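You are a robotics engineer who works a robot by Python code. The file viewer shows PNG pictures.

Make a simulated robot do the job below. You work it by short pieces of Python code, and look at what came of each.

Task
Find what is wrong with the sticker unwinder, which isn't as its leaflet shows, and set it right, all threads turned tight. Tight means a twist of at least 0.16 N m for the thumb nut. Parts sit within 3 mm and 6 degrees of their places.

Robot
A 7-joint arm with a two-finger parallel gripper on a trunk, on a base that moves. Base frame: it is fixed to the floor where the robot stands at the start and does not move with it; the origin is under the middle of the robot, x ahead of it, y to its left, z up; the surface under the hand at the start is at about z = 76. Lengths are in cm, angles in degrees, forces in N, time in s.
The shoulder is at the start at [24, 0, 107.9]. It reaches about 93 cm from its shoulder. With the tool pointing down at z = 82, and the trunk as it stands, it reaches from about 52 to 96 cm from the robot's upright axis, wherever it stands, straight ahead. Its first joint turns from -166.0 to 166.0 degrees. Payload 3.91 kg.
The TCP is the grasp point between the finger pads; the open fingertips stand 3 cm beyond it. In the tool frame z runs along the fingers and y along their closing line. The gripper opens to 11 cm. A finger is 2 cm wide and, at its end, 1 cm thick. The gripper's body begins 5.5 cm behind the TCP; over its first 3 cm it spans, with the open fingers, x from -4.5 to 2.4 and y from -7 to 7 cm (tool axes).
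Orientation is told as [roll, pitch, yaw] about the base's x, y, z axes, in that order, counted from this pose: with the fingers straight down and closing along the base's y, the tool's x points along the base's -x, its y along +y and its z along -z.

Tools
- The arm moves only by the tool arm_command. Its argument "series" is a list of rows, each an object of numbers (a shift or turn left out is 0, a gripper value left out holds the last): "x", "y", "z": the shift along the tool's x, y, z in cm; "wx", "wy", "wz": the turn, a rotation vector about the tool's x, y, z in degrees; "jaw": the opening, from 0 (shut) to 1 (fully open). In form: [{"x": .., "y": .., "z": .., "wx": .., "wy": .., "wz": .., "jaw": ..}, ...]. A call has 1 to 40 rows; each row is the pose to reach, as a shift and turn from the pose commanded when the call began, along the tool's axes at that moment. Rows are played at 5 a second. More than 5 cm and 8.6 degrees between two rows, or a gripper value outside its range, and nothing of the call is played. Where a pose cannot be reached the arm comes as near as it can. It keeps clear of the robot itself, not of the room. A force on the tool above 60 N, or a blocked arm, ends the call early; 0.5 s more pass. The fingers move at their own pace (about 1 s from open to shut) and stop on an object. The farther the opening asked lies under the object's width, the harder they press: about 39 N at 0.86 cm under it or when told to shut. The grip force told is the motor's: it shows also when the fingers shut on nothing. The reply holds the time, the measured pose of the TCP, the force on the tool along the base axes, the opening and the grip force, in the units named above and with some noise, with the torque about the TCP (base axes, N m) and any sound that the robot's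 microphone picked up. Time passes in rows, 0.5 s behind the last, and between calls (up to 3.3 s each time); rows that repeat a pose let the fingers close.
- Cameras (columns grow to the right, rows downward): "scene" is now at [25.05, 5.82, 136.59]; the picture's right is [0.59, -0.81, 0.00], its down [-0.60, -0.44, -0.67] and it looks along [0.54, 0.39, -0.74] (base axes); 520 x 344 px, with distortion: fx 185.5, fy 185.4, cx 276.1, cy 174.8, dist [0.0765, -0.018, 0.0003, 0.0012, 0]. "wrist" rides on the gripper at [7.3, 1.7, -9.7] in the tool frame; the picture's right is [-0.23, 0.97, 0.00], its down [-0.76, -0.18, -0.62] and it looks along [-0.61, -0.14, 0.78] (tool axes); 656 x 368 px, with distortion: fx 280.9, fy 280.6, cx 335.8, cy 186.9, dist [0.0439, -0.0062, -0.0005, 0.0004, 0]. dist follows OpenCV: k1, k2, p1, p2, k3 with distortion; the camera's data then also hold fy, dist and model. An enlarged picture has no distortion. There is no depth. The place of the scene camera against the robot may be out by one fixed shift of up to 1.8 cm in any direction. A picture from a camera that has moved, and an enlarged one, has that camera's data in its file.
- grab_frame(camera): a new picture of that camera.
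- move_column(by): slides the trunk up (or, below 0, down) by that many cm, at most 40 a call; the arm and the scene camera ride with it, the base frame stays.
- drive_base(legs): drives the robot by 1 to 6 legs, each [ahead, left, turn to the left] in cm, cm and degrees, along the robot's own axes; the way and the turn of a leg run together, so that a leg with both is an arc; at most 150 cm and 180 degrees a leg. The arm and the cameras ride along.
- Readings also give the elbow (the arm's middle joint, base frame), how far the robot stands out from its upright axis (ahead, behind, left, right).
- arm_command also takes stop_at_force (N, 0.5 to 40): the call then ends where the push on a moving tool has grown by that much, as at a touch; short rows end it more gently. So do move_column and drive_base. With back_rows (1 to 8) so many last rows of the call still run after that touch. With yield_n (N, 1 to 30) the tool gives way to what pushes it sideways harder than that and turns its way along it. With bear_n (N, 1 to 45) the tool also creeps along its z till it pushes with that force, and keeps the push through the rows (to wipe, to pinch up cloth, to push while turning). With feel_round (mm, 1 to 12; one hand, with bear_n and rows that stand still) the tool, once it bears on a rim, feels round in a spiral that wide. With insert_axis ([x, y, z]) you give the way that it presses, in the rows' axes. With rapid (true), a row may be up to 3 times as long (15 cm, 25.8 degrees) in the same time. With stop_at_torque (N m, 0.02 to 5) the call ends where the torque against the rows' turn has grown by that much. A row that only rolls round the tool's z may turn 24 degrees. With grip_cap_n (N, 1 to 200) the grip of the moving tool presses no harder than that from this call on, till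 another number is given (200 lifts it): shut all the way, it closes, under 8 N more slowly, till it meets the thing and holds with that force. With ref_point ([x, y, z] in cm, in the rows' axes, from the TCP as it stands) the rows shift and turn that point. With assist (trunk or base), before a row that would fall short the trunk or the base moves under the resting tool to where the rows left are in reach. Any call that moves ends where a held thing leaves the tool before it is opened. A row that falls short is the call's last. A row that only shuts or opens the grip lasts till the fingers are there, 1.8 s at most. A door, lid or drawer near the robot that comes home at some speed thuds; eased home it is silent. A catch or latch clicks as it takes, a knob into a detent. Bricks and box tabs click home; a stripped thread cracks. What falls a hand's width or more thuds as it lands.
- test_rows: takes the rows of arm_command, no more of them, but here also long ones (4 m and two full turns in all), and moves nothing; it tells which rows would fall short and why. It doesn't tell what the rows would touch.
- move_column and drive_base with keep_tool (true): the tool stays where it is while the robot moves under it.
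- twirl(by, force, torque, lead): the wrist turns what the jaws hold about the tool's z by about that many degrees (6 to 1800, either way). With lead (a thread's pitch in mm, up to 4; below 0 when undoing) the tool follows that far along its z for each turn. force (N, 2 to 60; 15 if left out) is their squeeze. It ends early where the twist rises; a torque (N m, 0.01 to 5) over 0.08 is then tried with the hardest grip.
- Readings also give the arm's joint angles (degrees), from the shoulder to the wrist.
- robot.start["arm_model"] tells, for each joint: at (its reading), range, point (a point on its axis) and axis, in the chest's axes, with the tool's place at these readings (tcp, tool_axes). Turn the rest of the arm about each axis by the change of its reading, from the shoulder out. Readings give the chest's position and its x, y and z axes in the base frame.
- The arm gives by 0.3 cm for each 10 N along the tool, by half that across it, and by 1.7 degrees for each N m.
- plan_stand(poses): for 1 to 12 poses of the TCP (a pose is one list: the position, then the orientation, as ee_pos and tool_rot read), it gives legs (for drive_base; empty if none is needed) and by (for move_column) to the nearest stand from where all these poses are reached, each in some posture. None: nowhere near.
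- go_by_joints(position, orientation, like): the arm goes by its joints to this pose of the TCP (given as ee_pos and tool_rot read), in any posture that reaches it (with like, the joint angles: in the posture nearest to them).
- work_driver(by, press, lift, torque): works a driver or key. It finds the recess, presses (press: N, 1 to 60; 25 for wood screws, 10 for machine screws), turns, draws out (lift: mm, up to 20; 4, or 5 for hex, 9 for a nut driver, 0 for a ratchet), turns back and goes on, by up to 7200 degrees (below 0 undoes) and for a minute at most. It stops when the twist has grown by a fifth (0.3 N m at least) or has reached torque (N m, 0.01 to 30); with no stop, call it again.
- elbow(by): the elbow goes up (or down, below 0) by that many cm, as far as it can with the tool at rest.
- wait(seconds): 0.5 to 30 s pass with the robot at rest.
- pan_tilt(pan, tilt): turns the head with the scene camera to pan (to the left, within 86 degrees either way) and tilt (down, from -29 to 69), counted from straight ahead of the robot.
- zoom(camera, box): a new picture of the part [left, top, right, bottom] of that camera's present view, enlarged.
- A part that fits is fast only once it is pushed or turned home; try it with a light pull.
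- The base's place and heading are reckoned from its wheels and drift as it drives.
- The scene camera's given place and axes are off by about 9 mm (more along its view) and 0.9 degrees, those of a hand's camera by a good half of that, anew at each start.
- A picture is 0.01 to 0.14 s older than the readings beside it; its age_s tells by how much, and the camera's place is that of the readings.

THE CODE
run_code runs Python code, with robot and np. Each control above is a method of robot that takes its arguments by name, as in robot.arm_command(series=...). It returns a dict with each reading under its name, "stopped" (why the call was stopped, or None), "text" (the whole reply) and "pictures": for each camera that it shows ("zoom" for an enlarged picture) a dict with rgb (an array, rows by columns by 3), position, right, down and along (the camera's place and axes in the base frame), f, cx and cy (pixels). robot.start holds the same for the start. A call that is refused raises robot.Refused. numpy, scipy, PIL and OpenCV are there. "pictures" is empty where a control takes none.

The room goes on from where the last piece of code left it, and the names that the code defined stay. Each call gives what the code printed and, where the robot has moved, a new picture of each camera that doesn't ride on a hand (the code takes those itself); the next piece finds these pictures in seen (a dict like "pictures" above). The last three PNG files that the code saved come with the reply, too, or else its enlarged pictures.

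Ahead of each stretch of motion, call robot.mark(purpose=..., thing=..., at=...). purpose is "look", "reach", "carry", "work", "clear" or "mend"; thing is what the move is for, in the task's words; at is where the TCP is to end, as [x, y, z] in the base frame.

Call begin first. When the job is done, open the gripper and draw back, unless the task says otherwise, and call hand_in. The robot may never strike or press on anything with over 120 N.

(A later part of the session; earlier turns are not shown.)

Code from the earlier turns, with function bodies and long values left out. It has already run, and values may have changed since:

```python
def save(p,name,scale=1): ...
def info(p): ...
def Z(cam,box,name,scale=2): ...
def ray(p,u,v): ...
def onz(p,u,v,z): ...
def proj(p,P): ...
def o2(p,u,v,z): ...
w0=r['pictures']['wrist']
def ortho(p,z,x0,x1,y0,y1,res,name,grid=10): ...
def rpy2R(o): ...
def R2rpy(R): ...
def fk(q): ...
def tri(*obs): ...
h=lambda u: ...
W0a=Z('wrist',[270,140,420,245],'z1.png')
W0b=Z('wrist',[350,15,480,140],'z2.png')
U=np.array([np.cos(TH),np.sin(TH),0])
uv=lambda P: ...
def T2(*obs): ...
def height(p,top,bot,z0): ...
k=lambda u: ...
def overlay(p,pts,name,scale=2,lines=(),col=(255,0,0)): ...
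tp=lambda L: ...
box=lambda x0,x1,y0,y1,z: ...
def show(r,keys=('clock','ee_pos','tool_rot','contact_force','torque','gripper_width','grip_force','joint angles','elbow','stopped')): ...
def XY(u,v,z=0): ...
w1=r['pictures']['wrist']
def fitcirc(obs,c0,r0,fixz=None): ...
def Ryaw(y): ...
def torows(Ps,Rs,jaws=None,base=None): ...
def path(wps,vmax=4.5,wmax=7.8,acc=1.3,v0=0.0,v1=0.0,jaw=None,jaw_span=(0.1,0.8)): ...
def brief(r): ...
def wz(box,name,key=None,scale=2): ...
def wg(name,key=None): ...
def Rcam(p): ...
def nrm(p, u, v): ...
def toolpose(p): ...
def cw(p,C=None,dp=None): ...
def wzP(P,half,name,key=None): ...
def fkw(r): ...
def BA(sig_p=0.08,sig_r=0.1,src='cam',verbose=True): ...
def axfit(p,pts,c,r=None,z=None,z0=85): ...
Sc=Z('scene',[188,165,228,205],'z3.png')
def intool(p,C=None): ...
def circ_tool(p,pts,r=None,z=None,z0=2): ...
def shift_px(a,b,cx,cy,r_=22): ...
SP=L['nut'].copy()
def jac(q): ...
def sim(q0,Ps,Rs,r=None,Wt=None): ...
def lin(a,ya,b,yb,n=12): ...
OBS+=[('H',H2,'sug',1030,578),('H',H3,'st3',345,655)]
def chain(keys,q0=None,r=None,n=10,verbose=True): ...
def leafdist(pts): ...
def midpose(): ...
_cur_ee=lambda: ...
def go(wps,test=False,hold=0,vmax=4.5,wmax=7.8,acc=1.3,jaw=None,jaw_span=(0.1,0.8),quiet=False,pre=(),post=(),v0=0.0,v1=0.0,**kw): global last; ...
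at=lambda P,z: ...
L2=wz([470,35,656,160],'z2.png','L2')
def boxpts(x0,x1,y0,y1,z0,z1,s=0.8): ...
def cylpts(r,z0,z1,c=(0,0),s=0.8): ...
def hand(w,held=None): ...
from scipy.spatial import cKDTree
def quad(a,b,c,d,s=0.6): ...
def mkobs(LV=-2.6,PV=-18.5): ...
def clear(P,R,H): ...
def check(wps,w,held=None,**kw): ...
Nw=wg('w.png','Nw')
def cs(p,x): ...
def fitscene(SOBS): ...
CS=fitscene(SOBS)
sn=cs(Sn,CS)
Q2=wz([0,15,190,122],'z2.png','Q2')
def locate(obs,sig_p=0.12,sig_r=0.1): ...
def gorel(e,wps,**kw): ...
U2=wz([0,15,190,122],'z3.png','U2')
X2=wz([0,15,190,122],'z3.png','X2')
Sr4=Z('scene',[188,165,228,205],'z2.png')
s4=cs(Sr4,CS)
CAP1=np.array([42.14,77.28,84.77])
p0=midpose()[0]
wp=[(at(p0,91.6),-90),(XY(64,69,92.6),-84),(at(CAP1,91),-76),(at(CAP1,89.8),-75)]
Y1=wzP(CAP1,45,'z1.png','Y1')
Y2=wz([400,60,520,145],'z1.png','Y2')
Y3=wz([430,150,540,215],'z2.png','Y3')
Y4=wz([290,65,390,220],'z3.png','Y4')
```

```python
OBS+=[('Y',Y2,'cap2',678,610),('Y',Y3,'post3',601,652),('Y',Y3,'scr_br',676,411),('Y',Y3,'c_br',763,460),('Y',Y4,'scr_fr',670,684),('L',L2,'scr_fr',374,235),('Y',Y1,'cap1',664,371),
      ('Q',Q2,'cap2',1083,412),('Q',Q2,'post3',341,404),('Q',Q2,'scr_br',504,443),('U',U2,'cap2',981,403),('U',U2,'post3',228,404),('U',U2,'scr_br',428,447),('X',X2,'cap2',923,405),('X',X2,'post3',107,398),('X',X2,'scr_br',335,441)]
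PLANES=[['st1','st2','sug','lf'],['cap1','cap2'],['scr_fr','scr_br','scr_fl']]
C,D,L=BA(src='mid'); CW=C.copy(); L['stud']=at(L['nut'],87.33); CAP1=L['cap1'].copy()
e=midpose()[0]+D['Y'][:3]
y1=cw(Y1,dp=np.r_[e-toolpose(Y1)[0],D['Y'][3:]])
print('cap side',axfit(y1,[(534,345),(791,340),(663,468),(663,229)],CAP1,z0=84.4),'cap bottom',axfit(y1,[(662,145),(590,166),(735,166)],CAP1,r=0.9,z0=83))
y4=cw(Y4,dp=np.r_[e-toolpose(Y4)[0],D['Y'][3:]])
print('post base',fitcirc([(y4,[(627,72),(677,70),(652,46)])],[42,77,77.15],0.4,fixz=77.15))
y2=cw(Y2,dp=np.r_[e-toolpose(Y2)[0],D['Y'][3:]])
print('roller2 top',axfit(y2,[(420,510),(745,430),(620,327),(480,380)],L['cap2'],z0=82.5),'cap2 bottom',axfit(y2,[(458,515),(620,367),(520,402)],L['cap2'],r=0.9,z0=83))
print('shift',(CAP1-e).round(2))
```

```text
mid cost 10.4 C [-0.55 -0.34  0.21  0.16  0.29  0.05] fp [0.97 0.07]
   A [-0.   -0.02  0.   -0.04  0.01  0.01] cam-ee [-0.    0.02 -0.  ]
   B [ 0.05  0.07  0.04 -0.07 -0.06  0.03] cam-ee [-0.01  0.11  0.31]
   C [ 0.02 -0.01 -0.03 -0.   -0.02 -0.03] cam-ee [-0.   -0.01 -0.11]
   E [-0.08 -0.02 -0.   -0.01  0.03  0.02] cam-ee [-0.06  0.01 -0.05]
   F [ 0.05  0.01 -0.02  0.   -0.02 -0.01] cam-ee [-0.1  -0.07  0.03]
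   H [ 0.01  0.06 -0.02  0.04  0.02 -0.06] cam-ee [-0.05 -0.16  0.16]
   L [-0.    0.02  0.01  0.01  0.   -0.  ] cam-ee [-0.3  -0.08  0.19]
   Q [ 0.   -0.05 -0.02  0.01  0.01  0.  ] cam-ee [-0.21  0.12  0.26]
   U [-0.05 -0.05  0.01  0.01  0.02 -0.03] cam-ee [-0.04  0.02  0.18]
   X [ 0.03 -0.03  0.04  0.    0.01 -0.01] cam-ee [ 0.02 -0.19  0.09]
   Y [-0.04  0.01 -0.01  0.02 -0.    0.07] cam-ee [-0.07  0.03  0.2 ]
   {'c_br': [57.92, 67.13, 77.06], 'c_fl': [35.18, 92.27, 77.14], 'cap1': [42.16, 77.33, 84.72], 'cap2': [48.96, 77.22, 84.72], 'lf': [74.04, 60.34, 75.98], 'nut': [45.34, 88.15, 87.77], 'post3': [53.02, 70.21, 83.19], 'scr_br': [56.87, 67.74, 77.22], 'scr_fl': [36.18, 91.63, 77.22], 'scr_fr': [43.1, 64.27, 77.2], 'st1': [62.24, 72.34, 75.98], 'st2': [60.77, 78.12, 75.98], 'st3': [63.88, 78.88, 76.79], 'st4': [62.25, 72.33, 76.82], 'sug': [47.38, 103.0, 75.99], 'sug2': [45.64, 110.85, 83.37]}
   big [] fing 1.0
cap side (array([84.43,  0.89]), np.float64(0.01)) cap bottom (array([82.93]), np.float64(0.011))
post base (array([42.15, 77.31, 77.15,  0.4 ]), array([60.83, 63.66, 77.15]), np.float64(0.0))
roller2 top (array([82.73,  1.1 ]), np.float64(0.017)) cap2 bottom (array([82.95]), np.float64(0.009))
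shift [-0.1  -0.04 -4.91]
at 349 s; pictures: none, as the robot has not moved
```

```python
r=gorel(e,[(at(CAP1,86.25),-75)],vmax=1.3,acc=0.5,jaw=0.27,post=[dict(jaw=0)],grip_cap_n=35)
Z1=wz([280,85,400,175],'z1.png','Z1'); print(midpose()[0].round(2))
```

```text
clock: 351.7 | ee_pos: [42.2, 77.37, 86.27] | tool_rot: [0.3, 0.0, -75.3] | contact_force: [-2.3, -0.2, 0.3] | torque: [-0.01, 0.11, 0.0] | gripper_width: 1.69 | grip_force: 33.4 | joint angles: [-17.8, 95.5, -106.2, 105.6, -89.1, 73.1, 32.5] | elbow: [64.96, 51.31, 117.05] | joints allow a turn about the tool's z of: [140.0, -200.0] | chest position: [26.83, 26.59, 114.82]
  uv tcp [60.9  63.71 86.27] elbow [ 76.08  32.62 117.05] stopped: None
[42.07 77.43 86.35]
at 352 s; pictures: scene, z1.png
```

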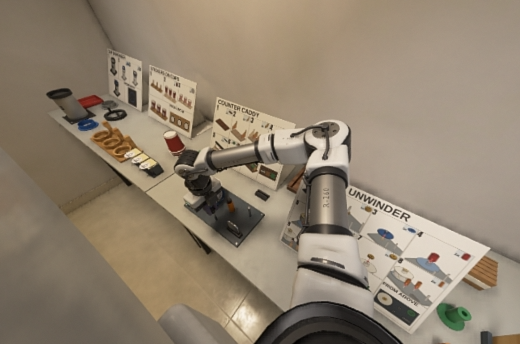

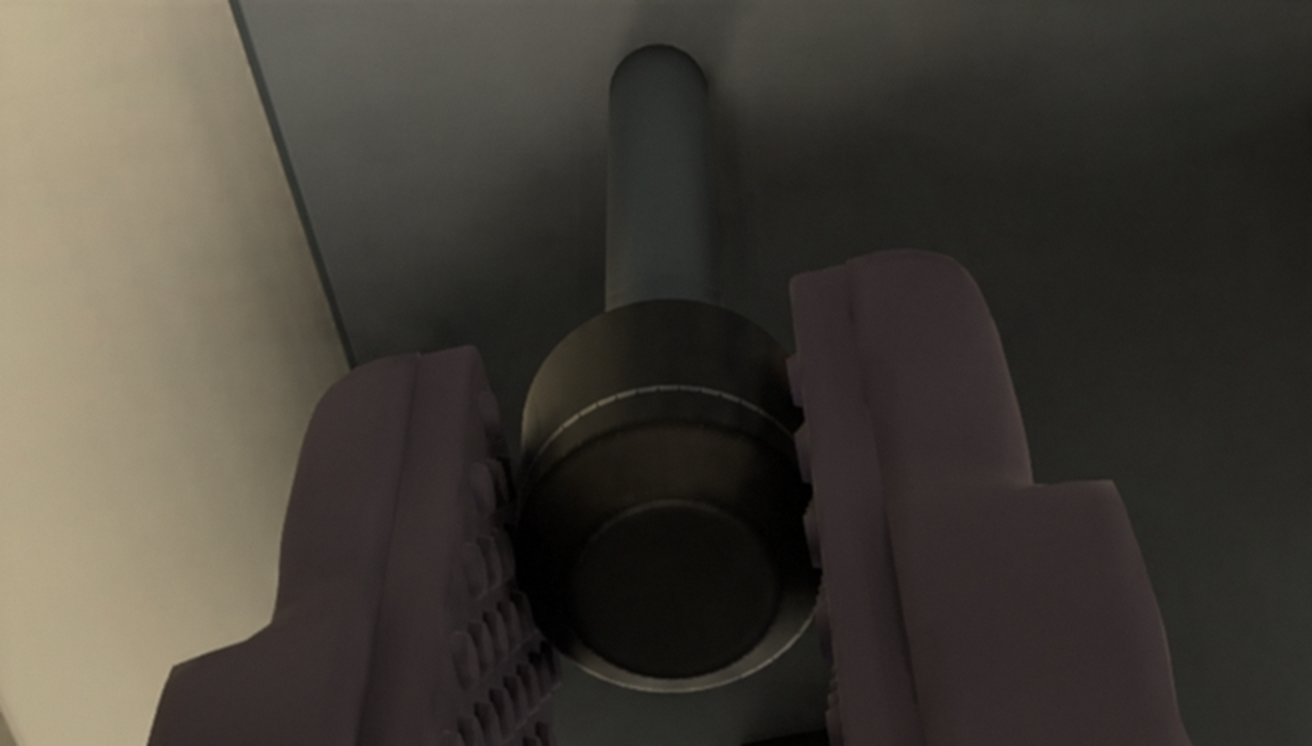

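```python
robot.mark(purpose='work',thing='black cap: pull it off the post',at=[42.1,77.3,88.8])
print('cap in tool',o2(intool(Z1),674,590,-(86.3-84.72))*[1,-1,-1])
p0=midpose()[0]
r=go([(p0+[-0.03,0,2.6],-75.3)],vmax=0.45,acc=0.25,v1=0.3,stop_at_force=30)
Z2=wz([280,85,400,175],'z1.png','Z2'); print(midpose()[0].round(2))
```

```text
cap in tool [-0.06  0.01  1.58]
clock: 353.4 | ee_pos: [42.23, 77.34, 88.95] | tool_rot: [0.2, 0.0, -75.3] | contact_force: [0.0, -0.1, 0.7] | torque: [-0.01, 0.02, 0.03] | gripper_width: 1.69 | grip_force: 34.0 | joint angles: [-17.0, 97.6, -103.6, 106.5, -86.5, 74.9, 32.1] | elbow: [64.87, 50.95, 118.74] | joints allow a turn about the tool's z of: [140.0, -200.0] | chest position: [26.85, 26.59, 114.82] | heard: pop
  uv tcp [60.92 63.67 88.95] elbow [ 75.9   32.29 118.74] stopped: None
[42.18 77.27 88.98]
at 353 s; pictures: scene, z1.png
```

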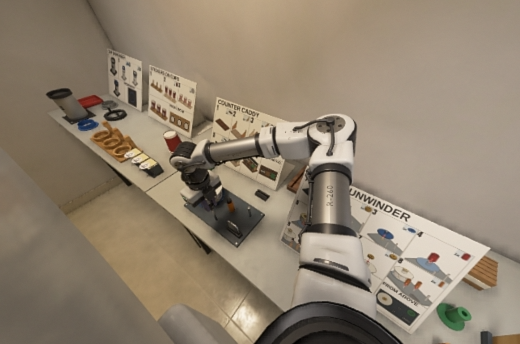

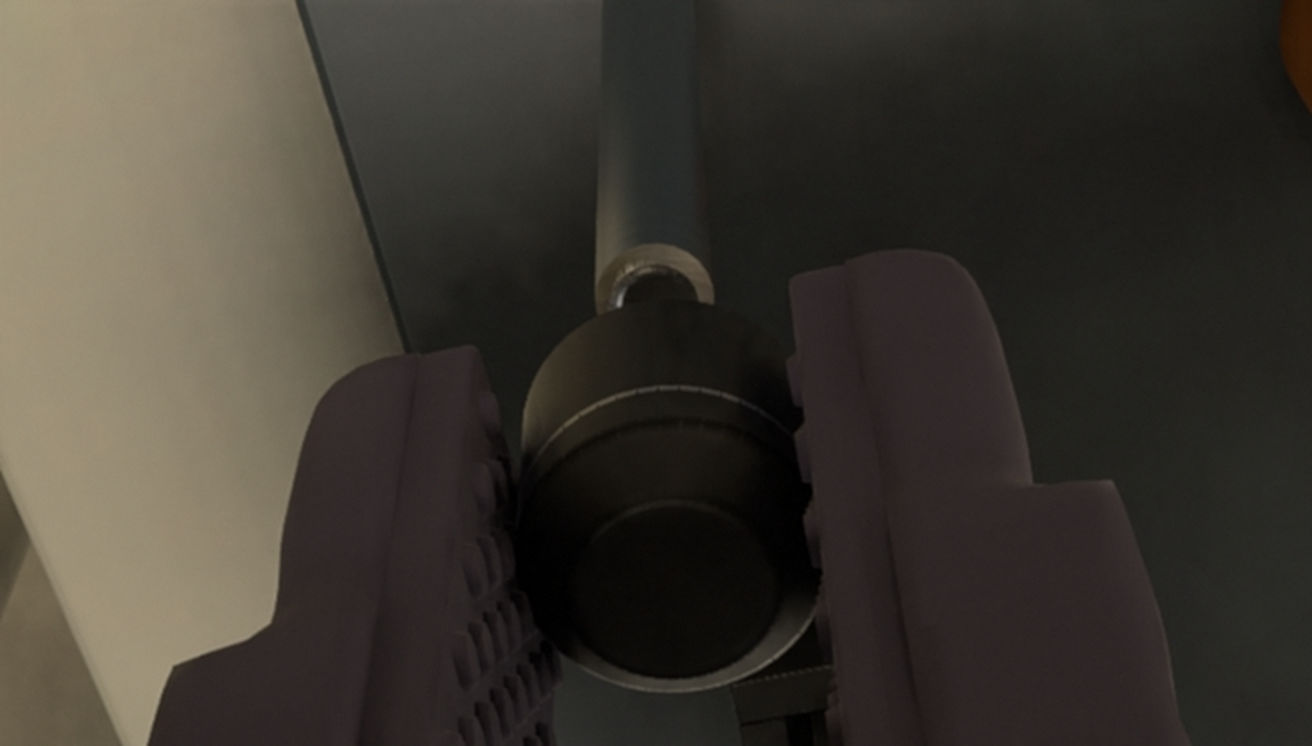

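```python
e,Rt=midpose(); z2=cw(Z2,dp=np.r_[e-toolpose(Z2)[0],0,0,0])
print('post1 top rim',axfit(z2,[(596,300),(714,296),(655,244)],CAP1,r=0.4,z0=84))
CAPSET=XY(61,44.5)
robot.mark(purpose='carry',thing='black cap: set it aside on the table',at=[float(CAPSET[0]),float(CAPSET[1]),79.6])
wp=[(XY(60.9,60,90.3),-75),(XY(61,49,89.6),-73),(XY(61,45,85.5),-71),(XY(61,44.5,80.6),-70)]
r=go(wp,vmax=3.3,acc=0.8)
r=go([(XY(61,44.5,78.9),-70)],vmax=0.25,acc=0.25,stop_at_force=3)
CAPPOSE=midpose(); print(CAPPOSE[0].round(2))
Z3=wz([280,85,400,175],'z1.png','Z3')
ORG=np.array([68.25,9.77,81.8]); GRN=np.array([78.25,9.9,81.9])
for yaw in range(20,-200,-15):
    a=clear(at(ORG,82.6),Ryaw(yaw),hand(3.6)); b=clear(at(GRN,83),Ryaw(yaw),hand(4.2))
    print(yaw,'orange',a['leaflet'],a['rack'],'green',b['leaflet'],b['rack'],b['block'],'green up',min(clear(at(GRN,z),Ryaw(yaw),hand(4.2))['leaflet'] for z in (86,90,94,98,102)))
```

```text
post1 top rim (array([83.99]), np.float64(0.021))
clock: 356.2 | ee_pos: [46.91, 58.83, 80.85] | tool_rot: [-0.1, -0.1, -69.9] | contact_force: [0.9, -0.6, -0.1] | torque: [0.01, -0.03, 0.0] | gripper_width: 1.69 | grip_force: 33.4 | joint angles: [6.6, 95.5, -118.1, 134.4, -106.2, 66.4, 34.5] | elbow: [71.4, 37.47, 116.3] | joints allow a turn about the tool's z of: [160.0, -210.0] | chest position: [26.85, 26.58, 114.82]
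  uv tcp [60.62 44.58 80.85] elbow [ 78.7   17.58 116.3 ] stopped: None
clock: 358.4 | ee_pos: [47.44, 58.87, 79.36] | tool_rot: [-0.1, -0.1, -69.9] | contact_force: [-0.5, 0.4, 2.2] | torque: [-0.01, -0.01, 0.03] | gripper_width: 1.69 | grip_force: 33.7 | joint angles: [6.6, 94.4, -119.9, 133.2, -108.0, 65.6, 34.0] | elbow: [71.78, 37.35, 116.01] | joints allow a turn about the tool's z of: [160.0, -220.0] | chest position: [26.84, 26.58, 114.82] | stopped in row 8: the force on the tool changed by as much as was asked; the commanded pose now lies on the row's line, as far along as the tool got
  uv tcp [61.14 44.48 79.36] elbow [ 79.03  17.36 116.01] stopped: stopped in row 8: the force on the tool changed by as much as was asked; the commanded pose now lies on the row's line, as far along as the tool got
[47.36 58.81 79.31]
20 orange 1.6 4.7 green 2.4 1.6 9.8 green up 2.6
5 orange 1.0 3.9 green 2.4 1.5 9.8 green up 2.4
-10 orange 2.0 3.7 green 2.4 0.7 8.9 green up 2.3
-25 orange 2.3 4.0 green 1.7 0.3 8.3 green up 2.7
-40 orange 2.1 4.8 green 0.2 0.6 8.2 green up 1.0
-55 orange 2.0 5.8 green 0.1 1.4 8.4 green up 0.2
-70 orange 3.1 6.1 green 0.2 2.8 8.5 green up 0.1
-85 orange 2.4 4.7 green 0.8 2.9 8.4 green up 0.1
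-100 orange 1.0 3.9 green 0.4 2.1 8.5 green up 0.2
-115 orange 0.3 3.7 green 1.3 0.9 8.8 green up 1.6
-130 orange 0.6 4.0 green 2.4 0.3 9.3 green up 2.4
-145 orange 3.1 4.7 green 2.3 0.6 10.0 green up 2.3
-160 orange 2.7 4.8 green 2.3 1.4 10.1 green up 2.7
-175 orange 2.2 4.6 green 1.9 1.5 10.2 green up 2.2
-190 orange 1.9 2.9 green 1.4 1.3 9.8 green up 1.4
at 358 s; pictures: scene, z1.png
```

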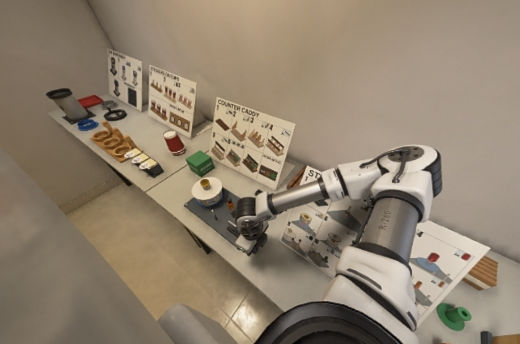

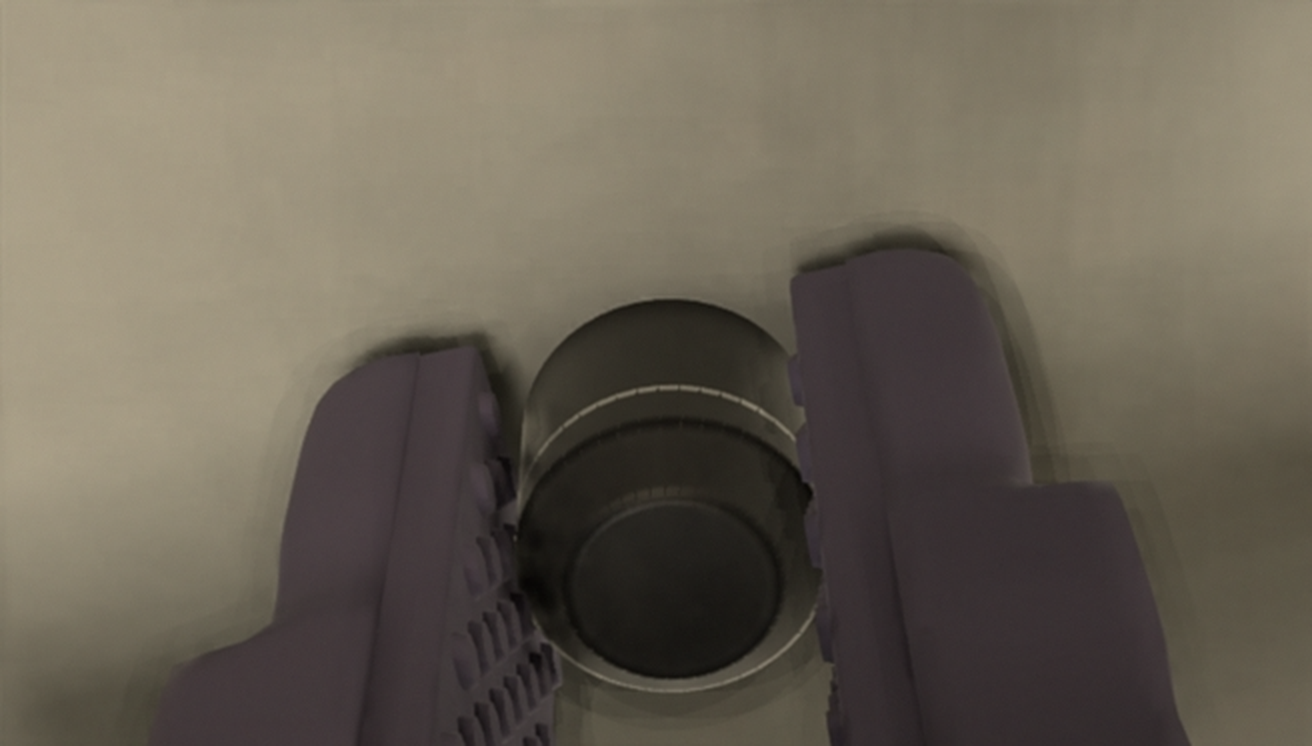

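```python
wp=[(at(CAPPOSE[0],85),-70),(XY(63.5,41,95),-69),(XY(71.5,26,102),-68),(XY(73,11,102),-68),(XY(70.5,-2,98),-68),(XY(68.8,-7,92),-68)]
check(wp,4)
```

```text
[61.  44.4 80.1] -70 q [   7.   95. -119.  134. -107.   66.   34.] elb [ 79.  17. 116.] armleaf 11 leaflet 4.8
[61.  44.4 82. ] -70 q [   8.   97. -116.  135. -104.   67.   34.] elb [ 79.  17. 118.] armleaf 12 leaflet 5.7
[61.  44.4 85.3] -70 q [   9.  100. -112.  137.  -99.   68.   33.] elb [ 79.  16. 120.] armleaf 14 leaflet 7.2
[61.6 43.7 89.4] -70 q [  13.  104. -105.  139.  -92.   69.   29.] elb [ 78.  14. 123.] armleaf 17 leaflet 8.2
[62.7 42.1 93.3] -69 q [ 19. 108. -99. 141. -85.  71.  24.] elb [ 77.  11. 125.] armleaf 20 leaflet 8.4
[64.4 39.6 96.4] -69 q [ 27. 110. -93. 142. -79.  73.  17.] elb [ 75.   6. 127.] armleaf 22 leaflet 8.2
[66.4 36.5 98.7] -68 q [ 35. 111. -88. 142. -75.  75.   9.] elb [ 72.   2. 128.] armleaf 22 leaflet 7.5
[ 68.5  33.1 100.4] -68 q [ 44. 110. -84. 142. -73.  78.   0.] elb [ 69.  -2. 128.] armleaf 22 leaflet 6.5
[ 70.3  29.3 101.6] -68 q [ 53. 109. -82. 142. -71.  80.  -8.] elb [ 66.  -6. 127.] armleaf 22 leaflet 5.5
[ 71.7  25.2 102. ] -68 q [ 61. 108. -80. 141. -71.  82. -17.] elb [ 62. -10. 126.] armleaf 21 leaflet 4.4
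[ 72.6  20.9 102. ] -68 q [ 69. 106. -80. 141. -72.  84. -25.] elb [ 59. -12. 125.] armleaf 21 leaflet 3.6
[ 73.1  16.6 102. ] -68 q [ 76. 104. -80. 140. -73.  86. -33.] elb [ 54. -14. 124.] armleaf 21 leaflet 3.2
[ 73.1  12.2 102. ] -68 q [ 83. 102. -80. 139. -74.  87. -41.] elb [ 50. -16. 123.] armleaf 21 leaflet 3.2
[ 72.5   7.9 101.7] -68 q [ 90. 101. -80. 138. -75.  89. -49.] elb [ 46. -17. 122.] armleaf 21 leaflet 3.6
[ 71.8   3.8 100.6] -68 q [ 96.  99. -82. 137. -78.  89. -56.] elb [ 42. -17. 121.] armleaf 20 leaflet 3.8
[71.  -0.2 99. ] -68 q [101.  97. -84. 135. -81.  89. -64.] elb [ 39. -17. 119.] armleaf 19 leaflet 3.8
[70.  -3.6 96.7] -68 q [106.  95. -88. 133. -85.  88. -70.] elb [ 36. -17. 118.] armleaf 18 leaflet 3.8
[69.4 -5.6 94.3] -68 q [108.  93. -91. 132. -89.  87. -73.] elb [ 35. -17. 117.] armleaf 17 leaflet 3.8
[69.  -6.6 92.6] -68 q [109.  92. -94. 131. -91.  86. -75.] elb [ 34. -17. 116.] armleaf 17 leaflet 4.1
[68.8 -7.  92. ] -68 q [109.  92. -95. 131. -92.  85. -76.] elb [ 34. -16. 115.] armleaf 17 leaflet 4.3
20 every row is in reach
at 358 s; pictures: scene
```

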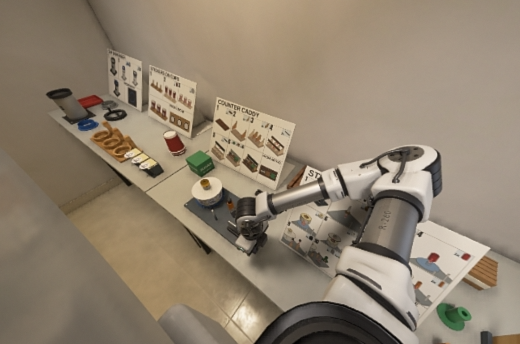

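```python
robot.mark(purpose='clear',thing='black cap',at=[47.4,58.8,85])
r=robot.arm_command(series=[dict(jaw=0.33)]); last=r
robot.mark(purpose='reach',thing='loose orange roller',at=[68.3,9.8,82.3])
wp=[(at(CAPPOSE[0],85),-70),(XY(63.5,41,96),-69),(XY(71.5,26,104),-68),(XY(73,11,104),-68),(XY(70.5,-2,99.5),-68),(XY(68.8,-6.5,93),-68)]
r=go(wp,jaw=0.36,jaw_span=(0.3,1))
AAw=wg('w.png','AAw'); AA1=wzP(ORG,45,'z1.png','AA1'); AA2=wzP(GRN+[0,0,-2],55,'z2.png','AA2'); print(midpose()[0].round(2))
```

```text
clock: 363.3 | ee_pos: [68.24, 11.56, 92.52] | tool_rot: [0.1, 0.2, -68.5] | contact_force: [-0.6, 0.3, -0.2] | torque: [0.0, 0.02, 0.02] | gripper_width: 3.99 | grip_force: 0.1 | joint angles: [109.5, 85.6, -90.8, 130.9, -93.7, 92.1, -75.4] | elbow: [36.79, -6.95, 111.71] | joints allow a turn about the tool's z of: [250.0, -90.0] | chest position: [26.85, 26.59, 114.77]
  uv tcp [68.9  -6.62 92.52] elbow [ 33.71 -16.29 111.71] stopped: None
[68.16 11.55 92.65]
at 363 s; pictures: scene, w.png, z1.png, z2.png
```

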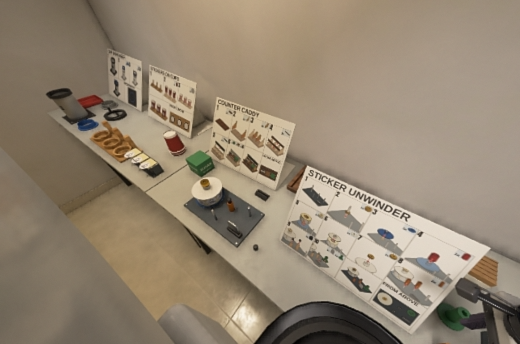

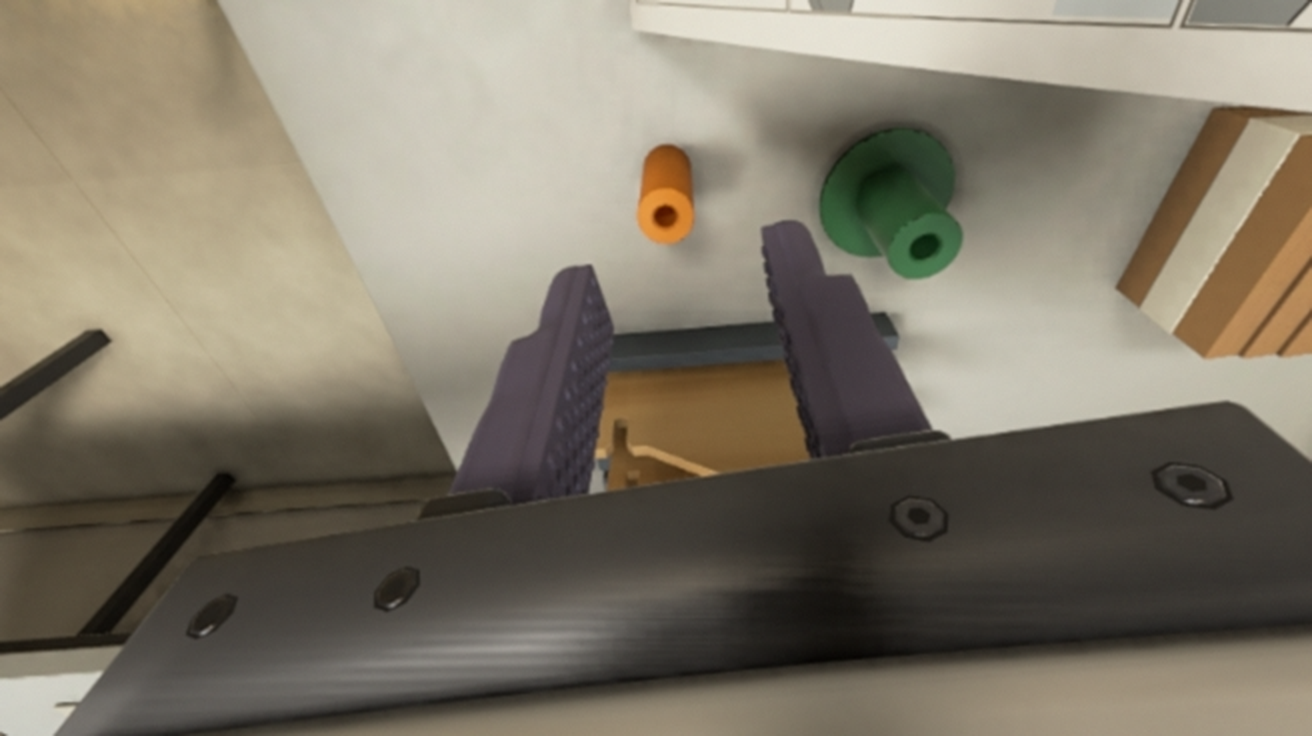

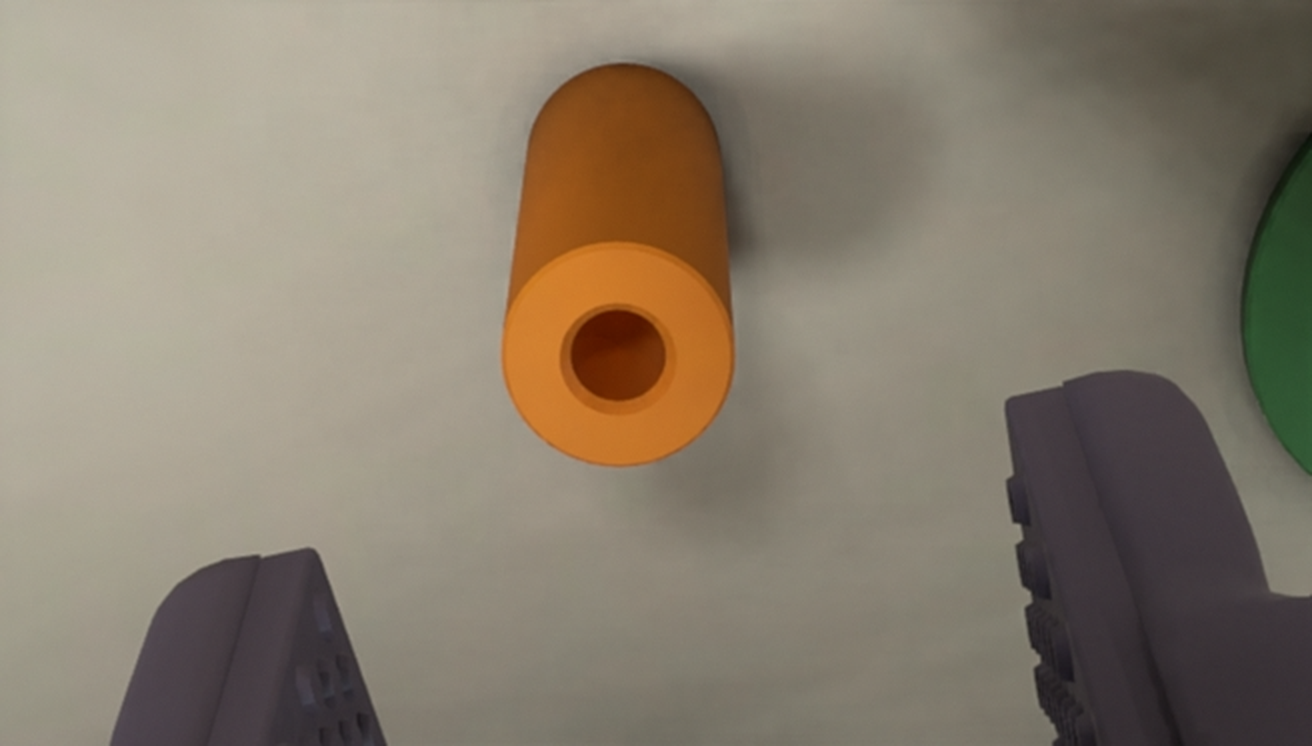

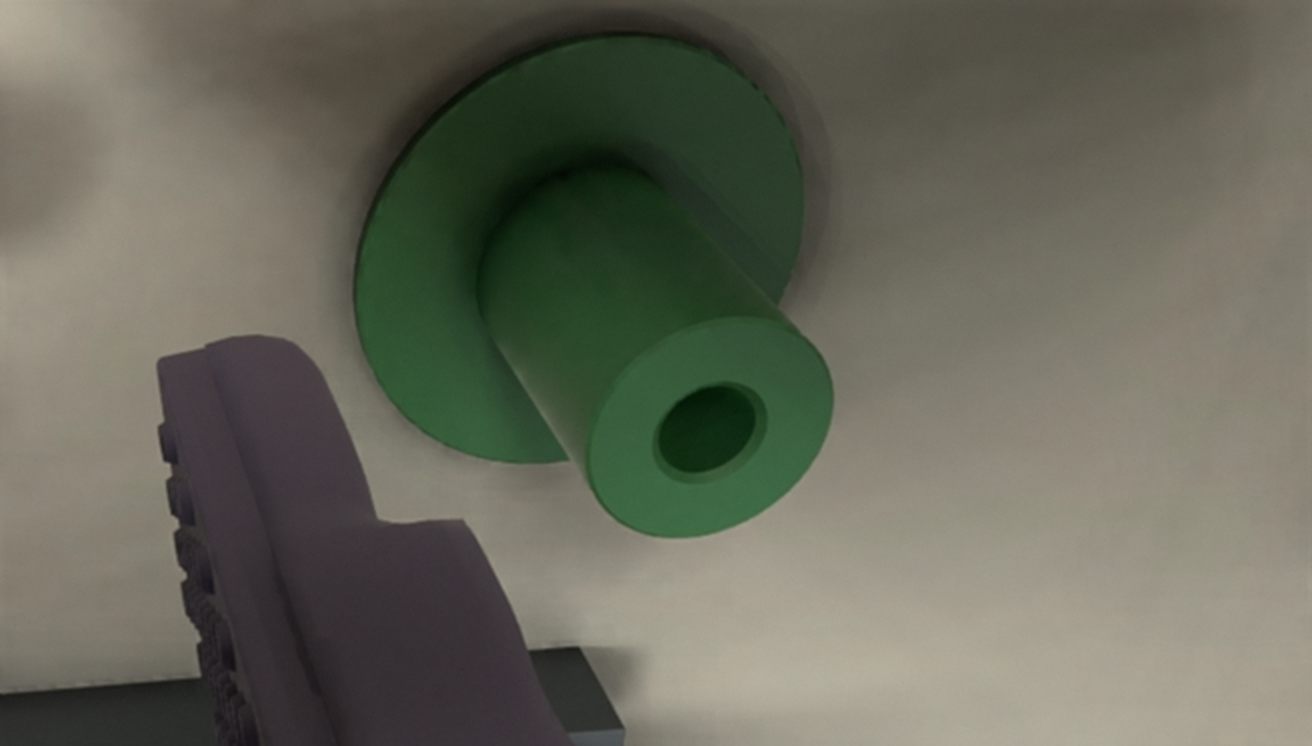

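```python
e,Rt=midpose(); dp=np.r_[e-toolpose(AA1)[0],0,0,0]
aa1,aa2,aaw=cw(AA1,dp=dp),cw(AA2,dp=dp),cw(AAw,dp=dp); wb=cw(W0b); wa=cw(W0a); w0c=cw(w0); w1c=cw(w1)
print('orange',T2((aa1,618,357),(wb,586,175)),'green',T2((aa2,710,433),(wb,631,637)))
b=fitcirc([(aa1,[(529,150),(720,150),(622,63),(560,85),(685,85)])],[68,10,76.1],1.1,fixz=76.1); print('orange base',b)
print('orange top',axfit(aa1,[(502,355),(735,352),(620,466),(620,241)],b[0],z0=81.7))
b2=fitcirc([(aa2,[(358,300),(530,463),(804,200),(620,36),(440,115),(410,422),(770,95)])],[78,10,76.4],3,fixz=76.4); print('green flange',b2)
print('green top',axfit(aa2,[(587,460),(680,538),(833,395),(745,317)],b2[0],z0=82))
print('leaflet foot',uv(o2(aaw,634,30,76.1)))
# the leaflet's right edge: plane through camera and the seen edge, at v for several heights
for u_,v_ in((900,68),(1215,106),(1305,114)):
    o,d=ray(aaw,h(u_),h(v_)); n=np.array([-0.882*U[0],-0.882*U[1],0.471]); t=np.dot(XY(68.1,0,76.1)-o,n)/np.dot(d,n); print('edge',uv(o+t*d))
print('rack foot corner',uv(o2(aa2,579,647,76.1)),'plate 1 foot',uv(o2(aaw,700,367,78.1)),uv(o2(aaw,700,367,77.6)))
print('block',uv(o2(aaw,1117,288,76.1)),uv(o2(aaw,1213,108,76.1)))
Nw_=cw(Nw); print('peak3',T2((wa,420,470),(Nw_,22,468)))
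Saa=Z('scene',[430,255,520,344],'z3.png')
```

```text
orange (array([68.02,  9.76, 81.55]), array([68.21, -8.3 , 81.55]), array([0.12, 0.12])) green (array([78.36,  9.92, 81.37]), array([ 78.24, -10.84,  81.37]), array([0.07, 0.07]))
orange base (array([67.92,  9.83, 76.1 ,  1.08]), array([68.14, -8.2 , 76.1 ]), np.float64(0.01))
orange top (array([81.6 ,  1.09]), np.float64(0.012))
green flange (array([78.13, 10.05, 76.4 ,  2.99]), array([ 78.05, -10.65,  76.4 ]), np.float64(0.02))
green top (array([81.61,  1.38]), np.float64(0.013))
leaflet foot [67.47 -2.76 76.1 ]
edge [74.21 -2.91 87.55]
edge [77.07 -2.89 92.89]
edge [77.54 -2.86 93.77]
rack foot corner [ 78.91 -17.14  76.1 ] plate 1 foot [ 68.71 -18.18  78.1 ] [ 68.7  -18.57  77.6 ]
block [ 90.34 -17.08  76.1 ] [91.01 -8.63 76.1 ]
peak3 (array([82.19, -5.06, 91.38]), array([ 78.03, -26.3 ,  91.38]), array([0.03, 0.03]))
at 363 s; pictures: z3.png
```

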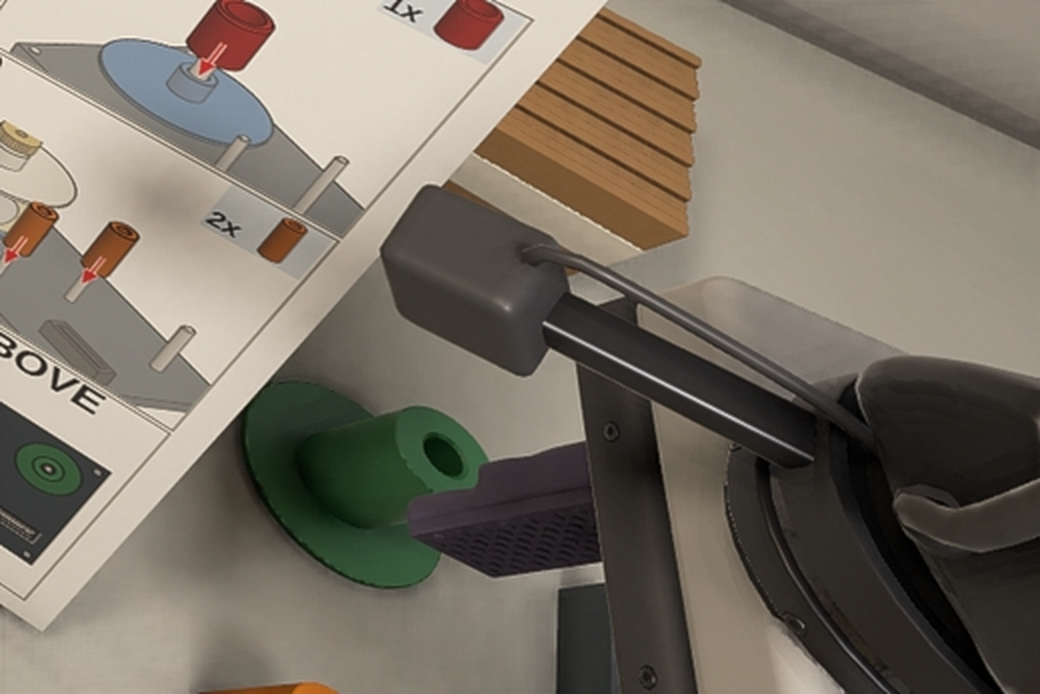

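```python
def mkobs2():
    LV=-2.85; PV=-18.2
    O={'leaflet':np.vstack([quad((67.5,LV,76.1),(67.5,39.5,76.1),(82.1,39.5,103.6),(82.1,LV,103.6)),quad((82.1,LV,103.6),(82.1,39.5,103.6),(88,39.5,76.2),(88,LV,76.2))]),
     'rack':np.vstack([quad((63,v_,76),(76,v_,76),(76,v_,87.5),(63,v_,83)) for v_ in(PV,PV-3.7,PV-7.5,PV-11.3)]+[quad((75,v_,76),(78.8,v_,76),(78.8,v_,91.6),(75,v_,91.6),0.3) for v_ in(PV,PV-7.5)]+[quad((62,-17.1,76),(79,-17.1,76),(79,-17.1,78.2),(62,-17.1,78.2))]),
     'block':boxpts(90.3,98.3,-17.5,-8.6,76,82),'wall':quad((107,-50,76),(107,100,76),(107,100,140),(107,-50,140),1.5),
     'caddyleaf':quad((85.5,53,76),(85.3,98,76),(100,98,103.6),(100,53,103.6),1)}
    return {k_:cKDTree(v_) for k_,v_ in O.items()}
OB=mkobs2()
ORG=np.array([67.94,9.81,81.6]); GRN=np.array([78.17,10.0,81.6])
print([clear(at(ORG,z),Ryaw(-68),hand(4))['leaflet'] for z in (82.3,85,88)])
r=go([(at(ORG,88.5),-68),(at(ORG,82.4),-68)],vmax=2.2,acc=0.6)
AB1=wz([280,85,400,175],'z1.png','AB1'); ABw=wg('w.png','ABw'); print(midpose()[0].round(2))
```

```text
[2.3, 2.6, 3.5]
clock: 365.4 | ee_pos: [68.18, 9.73, 82.65] | tool_rot: [-0.3, 0.0, -67.9] | contact_force: [-0.2, 0.4, 0.2] | torque: [-0.03, 0.01, -0.01] | gripper_width: 3.99 | grip_force: 0.1 | joint angles: [111.0, 79.6, -104.3, 126.1, -106.8, 85.2, -80.2] | elbow: [35.89, -6.36, 107.46] | joints allow a turn about the tool's z of: [260.0, -90.0] | chest position: [26.85, 26.59, 114.82]
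  uv tcp [68.36 -8.37 82.65] elbow [ 32.99 -15.49 107.46] stopped: None
[68.13  9.72 82.68]
at 365 s; pictures: scene, z1.png, w.png
```

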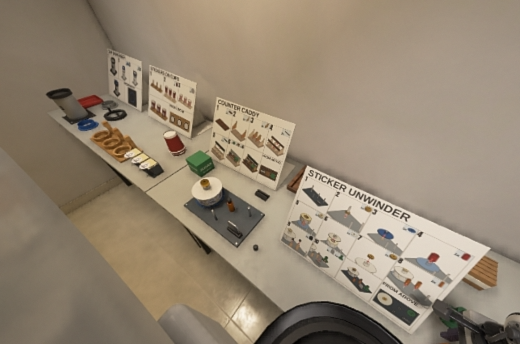

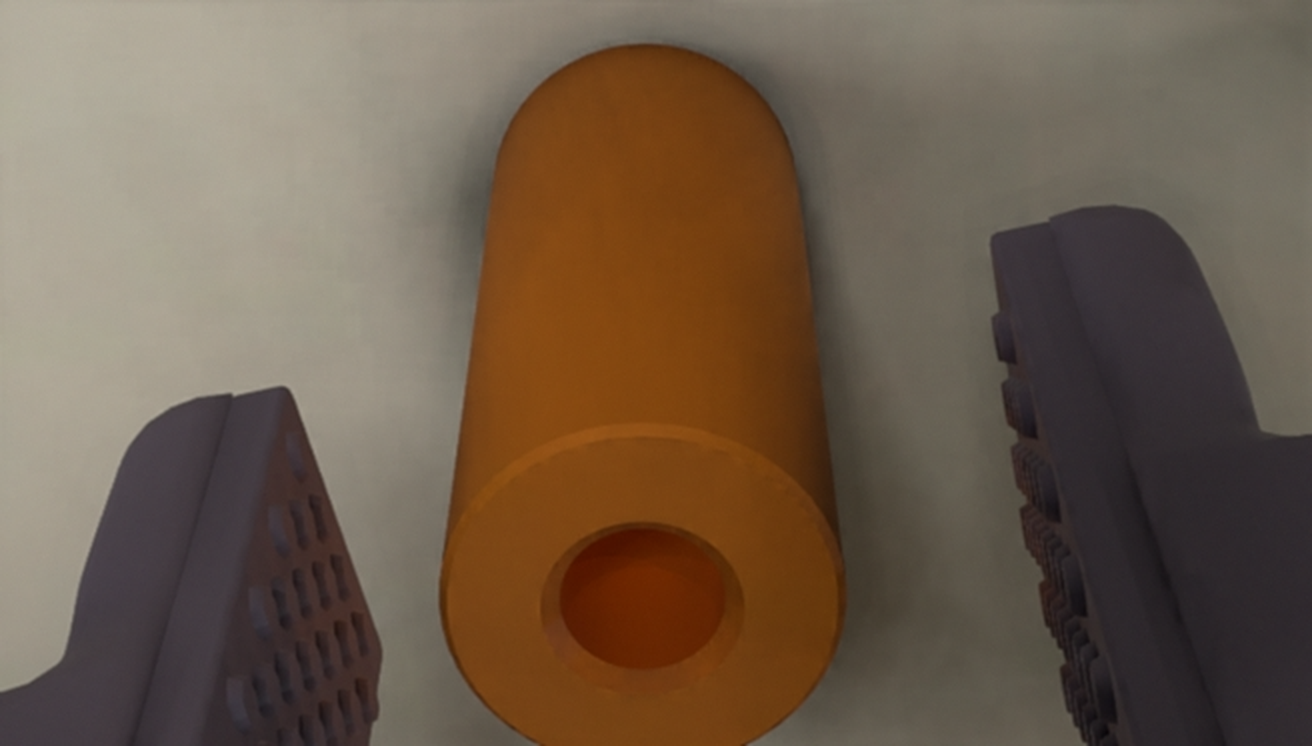

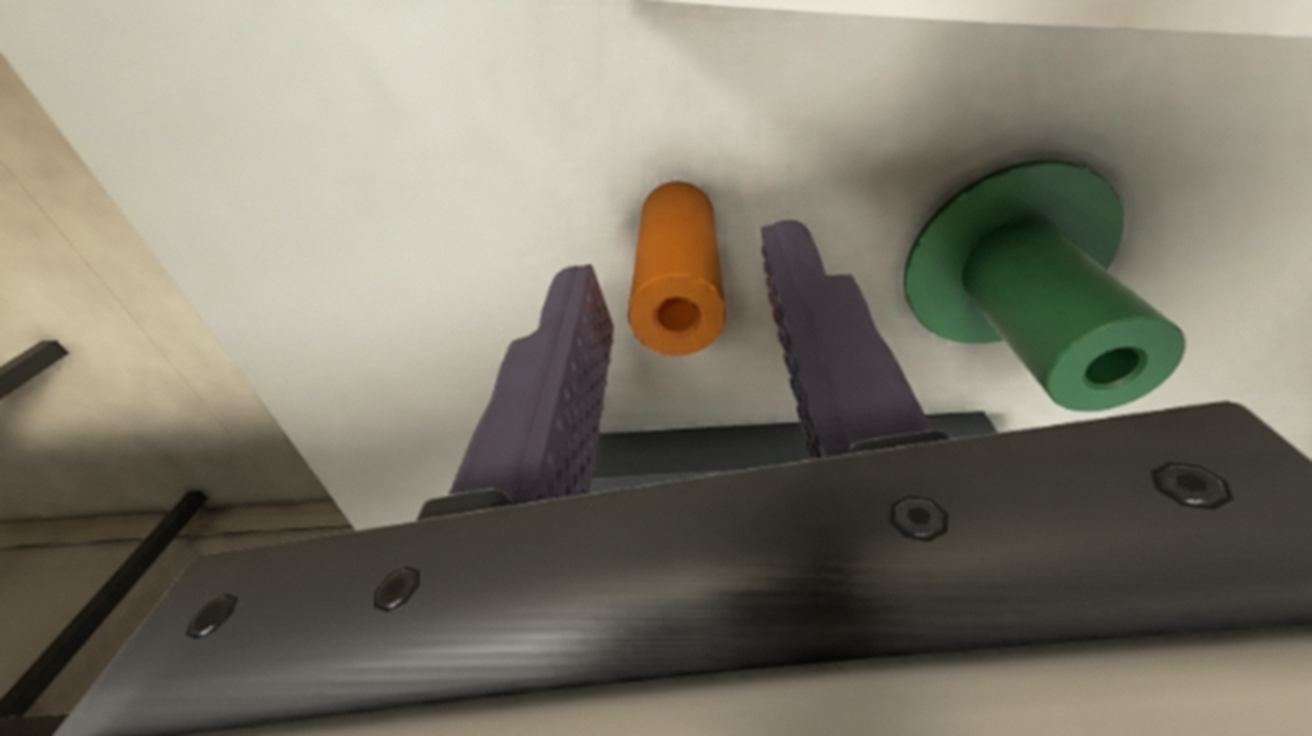

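```python
xt,_=circ_tool(AB1,[(439,595),(847,592),(643,423),(495,478),(795,478),(490,722),(797,718)],r=1.1,z0=1); print(xt,_)
xb,_=circ_tool(AB1,[(497,160),(795,160),(646,43),(545,80),(748,80)],r=1.09,z=xt[2]+5.5); print(xb,_)
row=dict(x=float(xt[0]),y=float(xt[1]),z=0.15)
r=robot.arm_command(series=[{**row,'jaw':0.28},{**row,'jaw':0.0}],grip_cap_n=30); last=r; brief(r)
AB2=wz([270,80,410,185],'z1.png','AB2'); print(midpose()[0].round(2))
held=cylpts(1.1,0.9,6.5)
wp=[(at(midpose()[0],88),-68),(XY(68.8,-6,96),-68),(XY(71,2,103.5),-68),(XY(73,14,106),-69),(XY(70,31,104.5),-71),(XY(63.5,50,98),-74),(at(CAP1,93.5),-75)]
check(wp,2.2,held)
```

```text
[ 0.183 -0.114  1.053] 0.016
[ 0.172 -0.08 ] 0.002
clock: 366.6 | ee_pos: [67.85, 9.82, 82.57] | tool_rot: [-0.3, 0.0, -67.9] | contact_force: [0.0, 0.4, -1.0] | torque: [0.0, 0.01, -0.02] | gripper_width: 2.06 | grip_force: 26.5 | joint angles: [111.3, 79.5, -104.7, 126.5, -107.2, 85.0, -79.9] | elbow: [36.02, -5.9, 107.33] | joints allow a turn about the tool's z of: [260.0, -90.0] | chest position: [26.85, 26.59, 114.82]
  uv tcp [68.07 -8.19 82.57] elbow [ 33.24 -15.08 107.33] stopped: None
[67.78  9.85 82.51]
[68.  -8.1 83.3] -68 q [ 112.   80. -104.  127. -106.   85.  -80.] elb [ 33. -15. 108.] armleaf 14 leaflet 2.3
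[68.  -8.1 85.3] -68 q [ 112.   81. -101.  128. -104.   87.  -80.] elb [ 33. -16. 109.] armleaf 15 leaflet 2.7
[68.  -8.1 88.6] -68 q [112.  83. -97. 129. -99.  89. -79.] elb [ 33. -16. 110.] armleaf 16 leaflet 3.8
[68.4 -7.3 92.8] -68 q [111.  86. -91. 131. -94.  92. -77.] elb [ 33. -16. 112.] armleaf 17 leaflet 4.9
[68.9 -5.6 96.8] -68 q [108.  88. -85. 132. -88.  95. -74.] elb [ 35. -17. 114.] armleaf 19 leaflet 5.1
[ 69.7  -2.9 100.1] -68 q [105.  91. -80. 134. -82.  97. -68.] elb [ 37. -17. 116.] armleaf 21 leaflet 5.4
[ 70.6   0.5 102.8] -68 q [100.  93. -76. 135. -78.  97. -62.] elb [ 40. -17. 118.] armleaf 22 leaflet 5.8
[ 71.6   4.4 104.4] -68 q [ 95.  96. -74. 136. -74.  97. -54.] elb [ 43. -17. 119.] armleaf 23 leaflet 5.6
[ 72.3   8.6 105.4] -68 q [ 88.  98. -72. 137. -71.  96. -46.] elb [ 47. -17. 121.] armleaf 24 leaflet 5.5
[ 72.9  13.  106. ] -69 q [ 82. 101. -72. 137. -69.  94. -38.] elb [ 51. -16. 123.] armleaf 24 leaflet 5.2
[ 73.   17.3 105.9] -69 q [ 74. 103. -72. 138. -68.  91. -30.] elb [ 55. -14. 124.] armleaf 24 leaflet 5.1
[ 72.4  21.7 105.6] -70 q [ 67. 106. -73. 139. -67.  89. -22.] elb [ 59. -12. 126.] armleaf 24 leaflet 5.5
[ 71.4  25.9 105.2] -70 q [ 60. 108. -74. 140. -67.  86. -13.] elb [ 63.  -9. 127.] armleaf 24 leaflet 6.2
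[ 70.2  30.1 104.6] -71 q [ 52. 110. -76. 140. -67.  83.  -5.] elb [ 66.  -6. 128.] armleaf 24 leaflet 7.0
[ 69.   34.3 103.8] -71 q [ 43. 112. -79. 139. -67.  80.   2.] elb [ 69.  -2. 129.] armleaf 24 leaflet 7.6
[ 67.6  38.2 102.6] -72 q [ 34. 114. -83. 137. -69.  77.   9.] elb [ 72.   3. 130.] armleaf 24 leaflet 8.3
[ 66.2  42.1 101.1] -73 q [ 25. 114. -87. 136. -70.  75.  16.] elb [ 74.   8. 130.] armleaf 24 leaflet 9.2
[64.7 46.  99.5] -73 q [ 16. 114. -91. 133. -72.  73.  22.] elb [ 75.  13. 130.] armleaf 23 leaflet 10.9
[63.5 49.9 98. ] -74 q [  7. 113. -95. 128. -74.  72.  26.] elb [ 76.  18. 129.] armleaf 23 leaflet 12.6
[62.6 54.  96.7] -74 q [ -1. 112. -98. 123. -75.  72.  29.] elb [ 76.  22. 128.] armleaf 22 leaflet 15.1
[61.8 58.  95.4] -75 q [  -8.  110. -101.  117.  -76.   72.   30.] elb [ 76.  27. 126.] armleaf 22 leaflet 18.1
[61.2 61.  94.4] -75 q [ -13.  108. -103.  112.  -77.   72.   30.] elb [ 76.  30. 125.] armleaf 21 leaflet 20.5
[61.  62.9 93.7] -75 q [ -16.  107. -104.  108.  -77.   72.   30.] elb [ 75.  31. 125.] armleaf 21 leaflet 22.1
[60.8 63.7 93.5] -75 q [ -17.  107. -104.  107.  -77.   72.   30.] elb [ 75.  32. 124.] armleaf 21 leaflet 22.7
24 every row is in reach
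at 367 s; pictures: scene, z1.png
```

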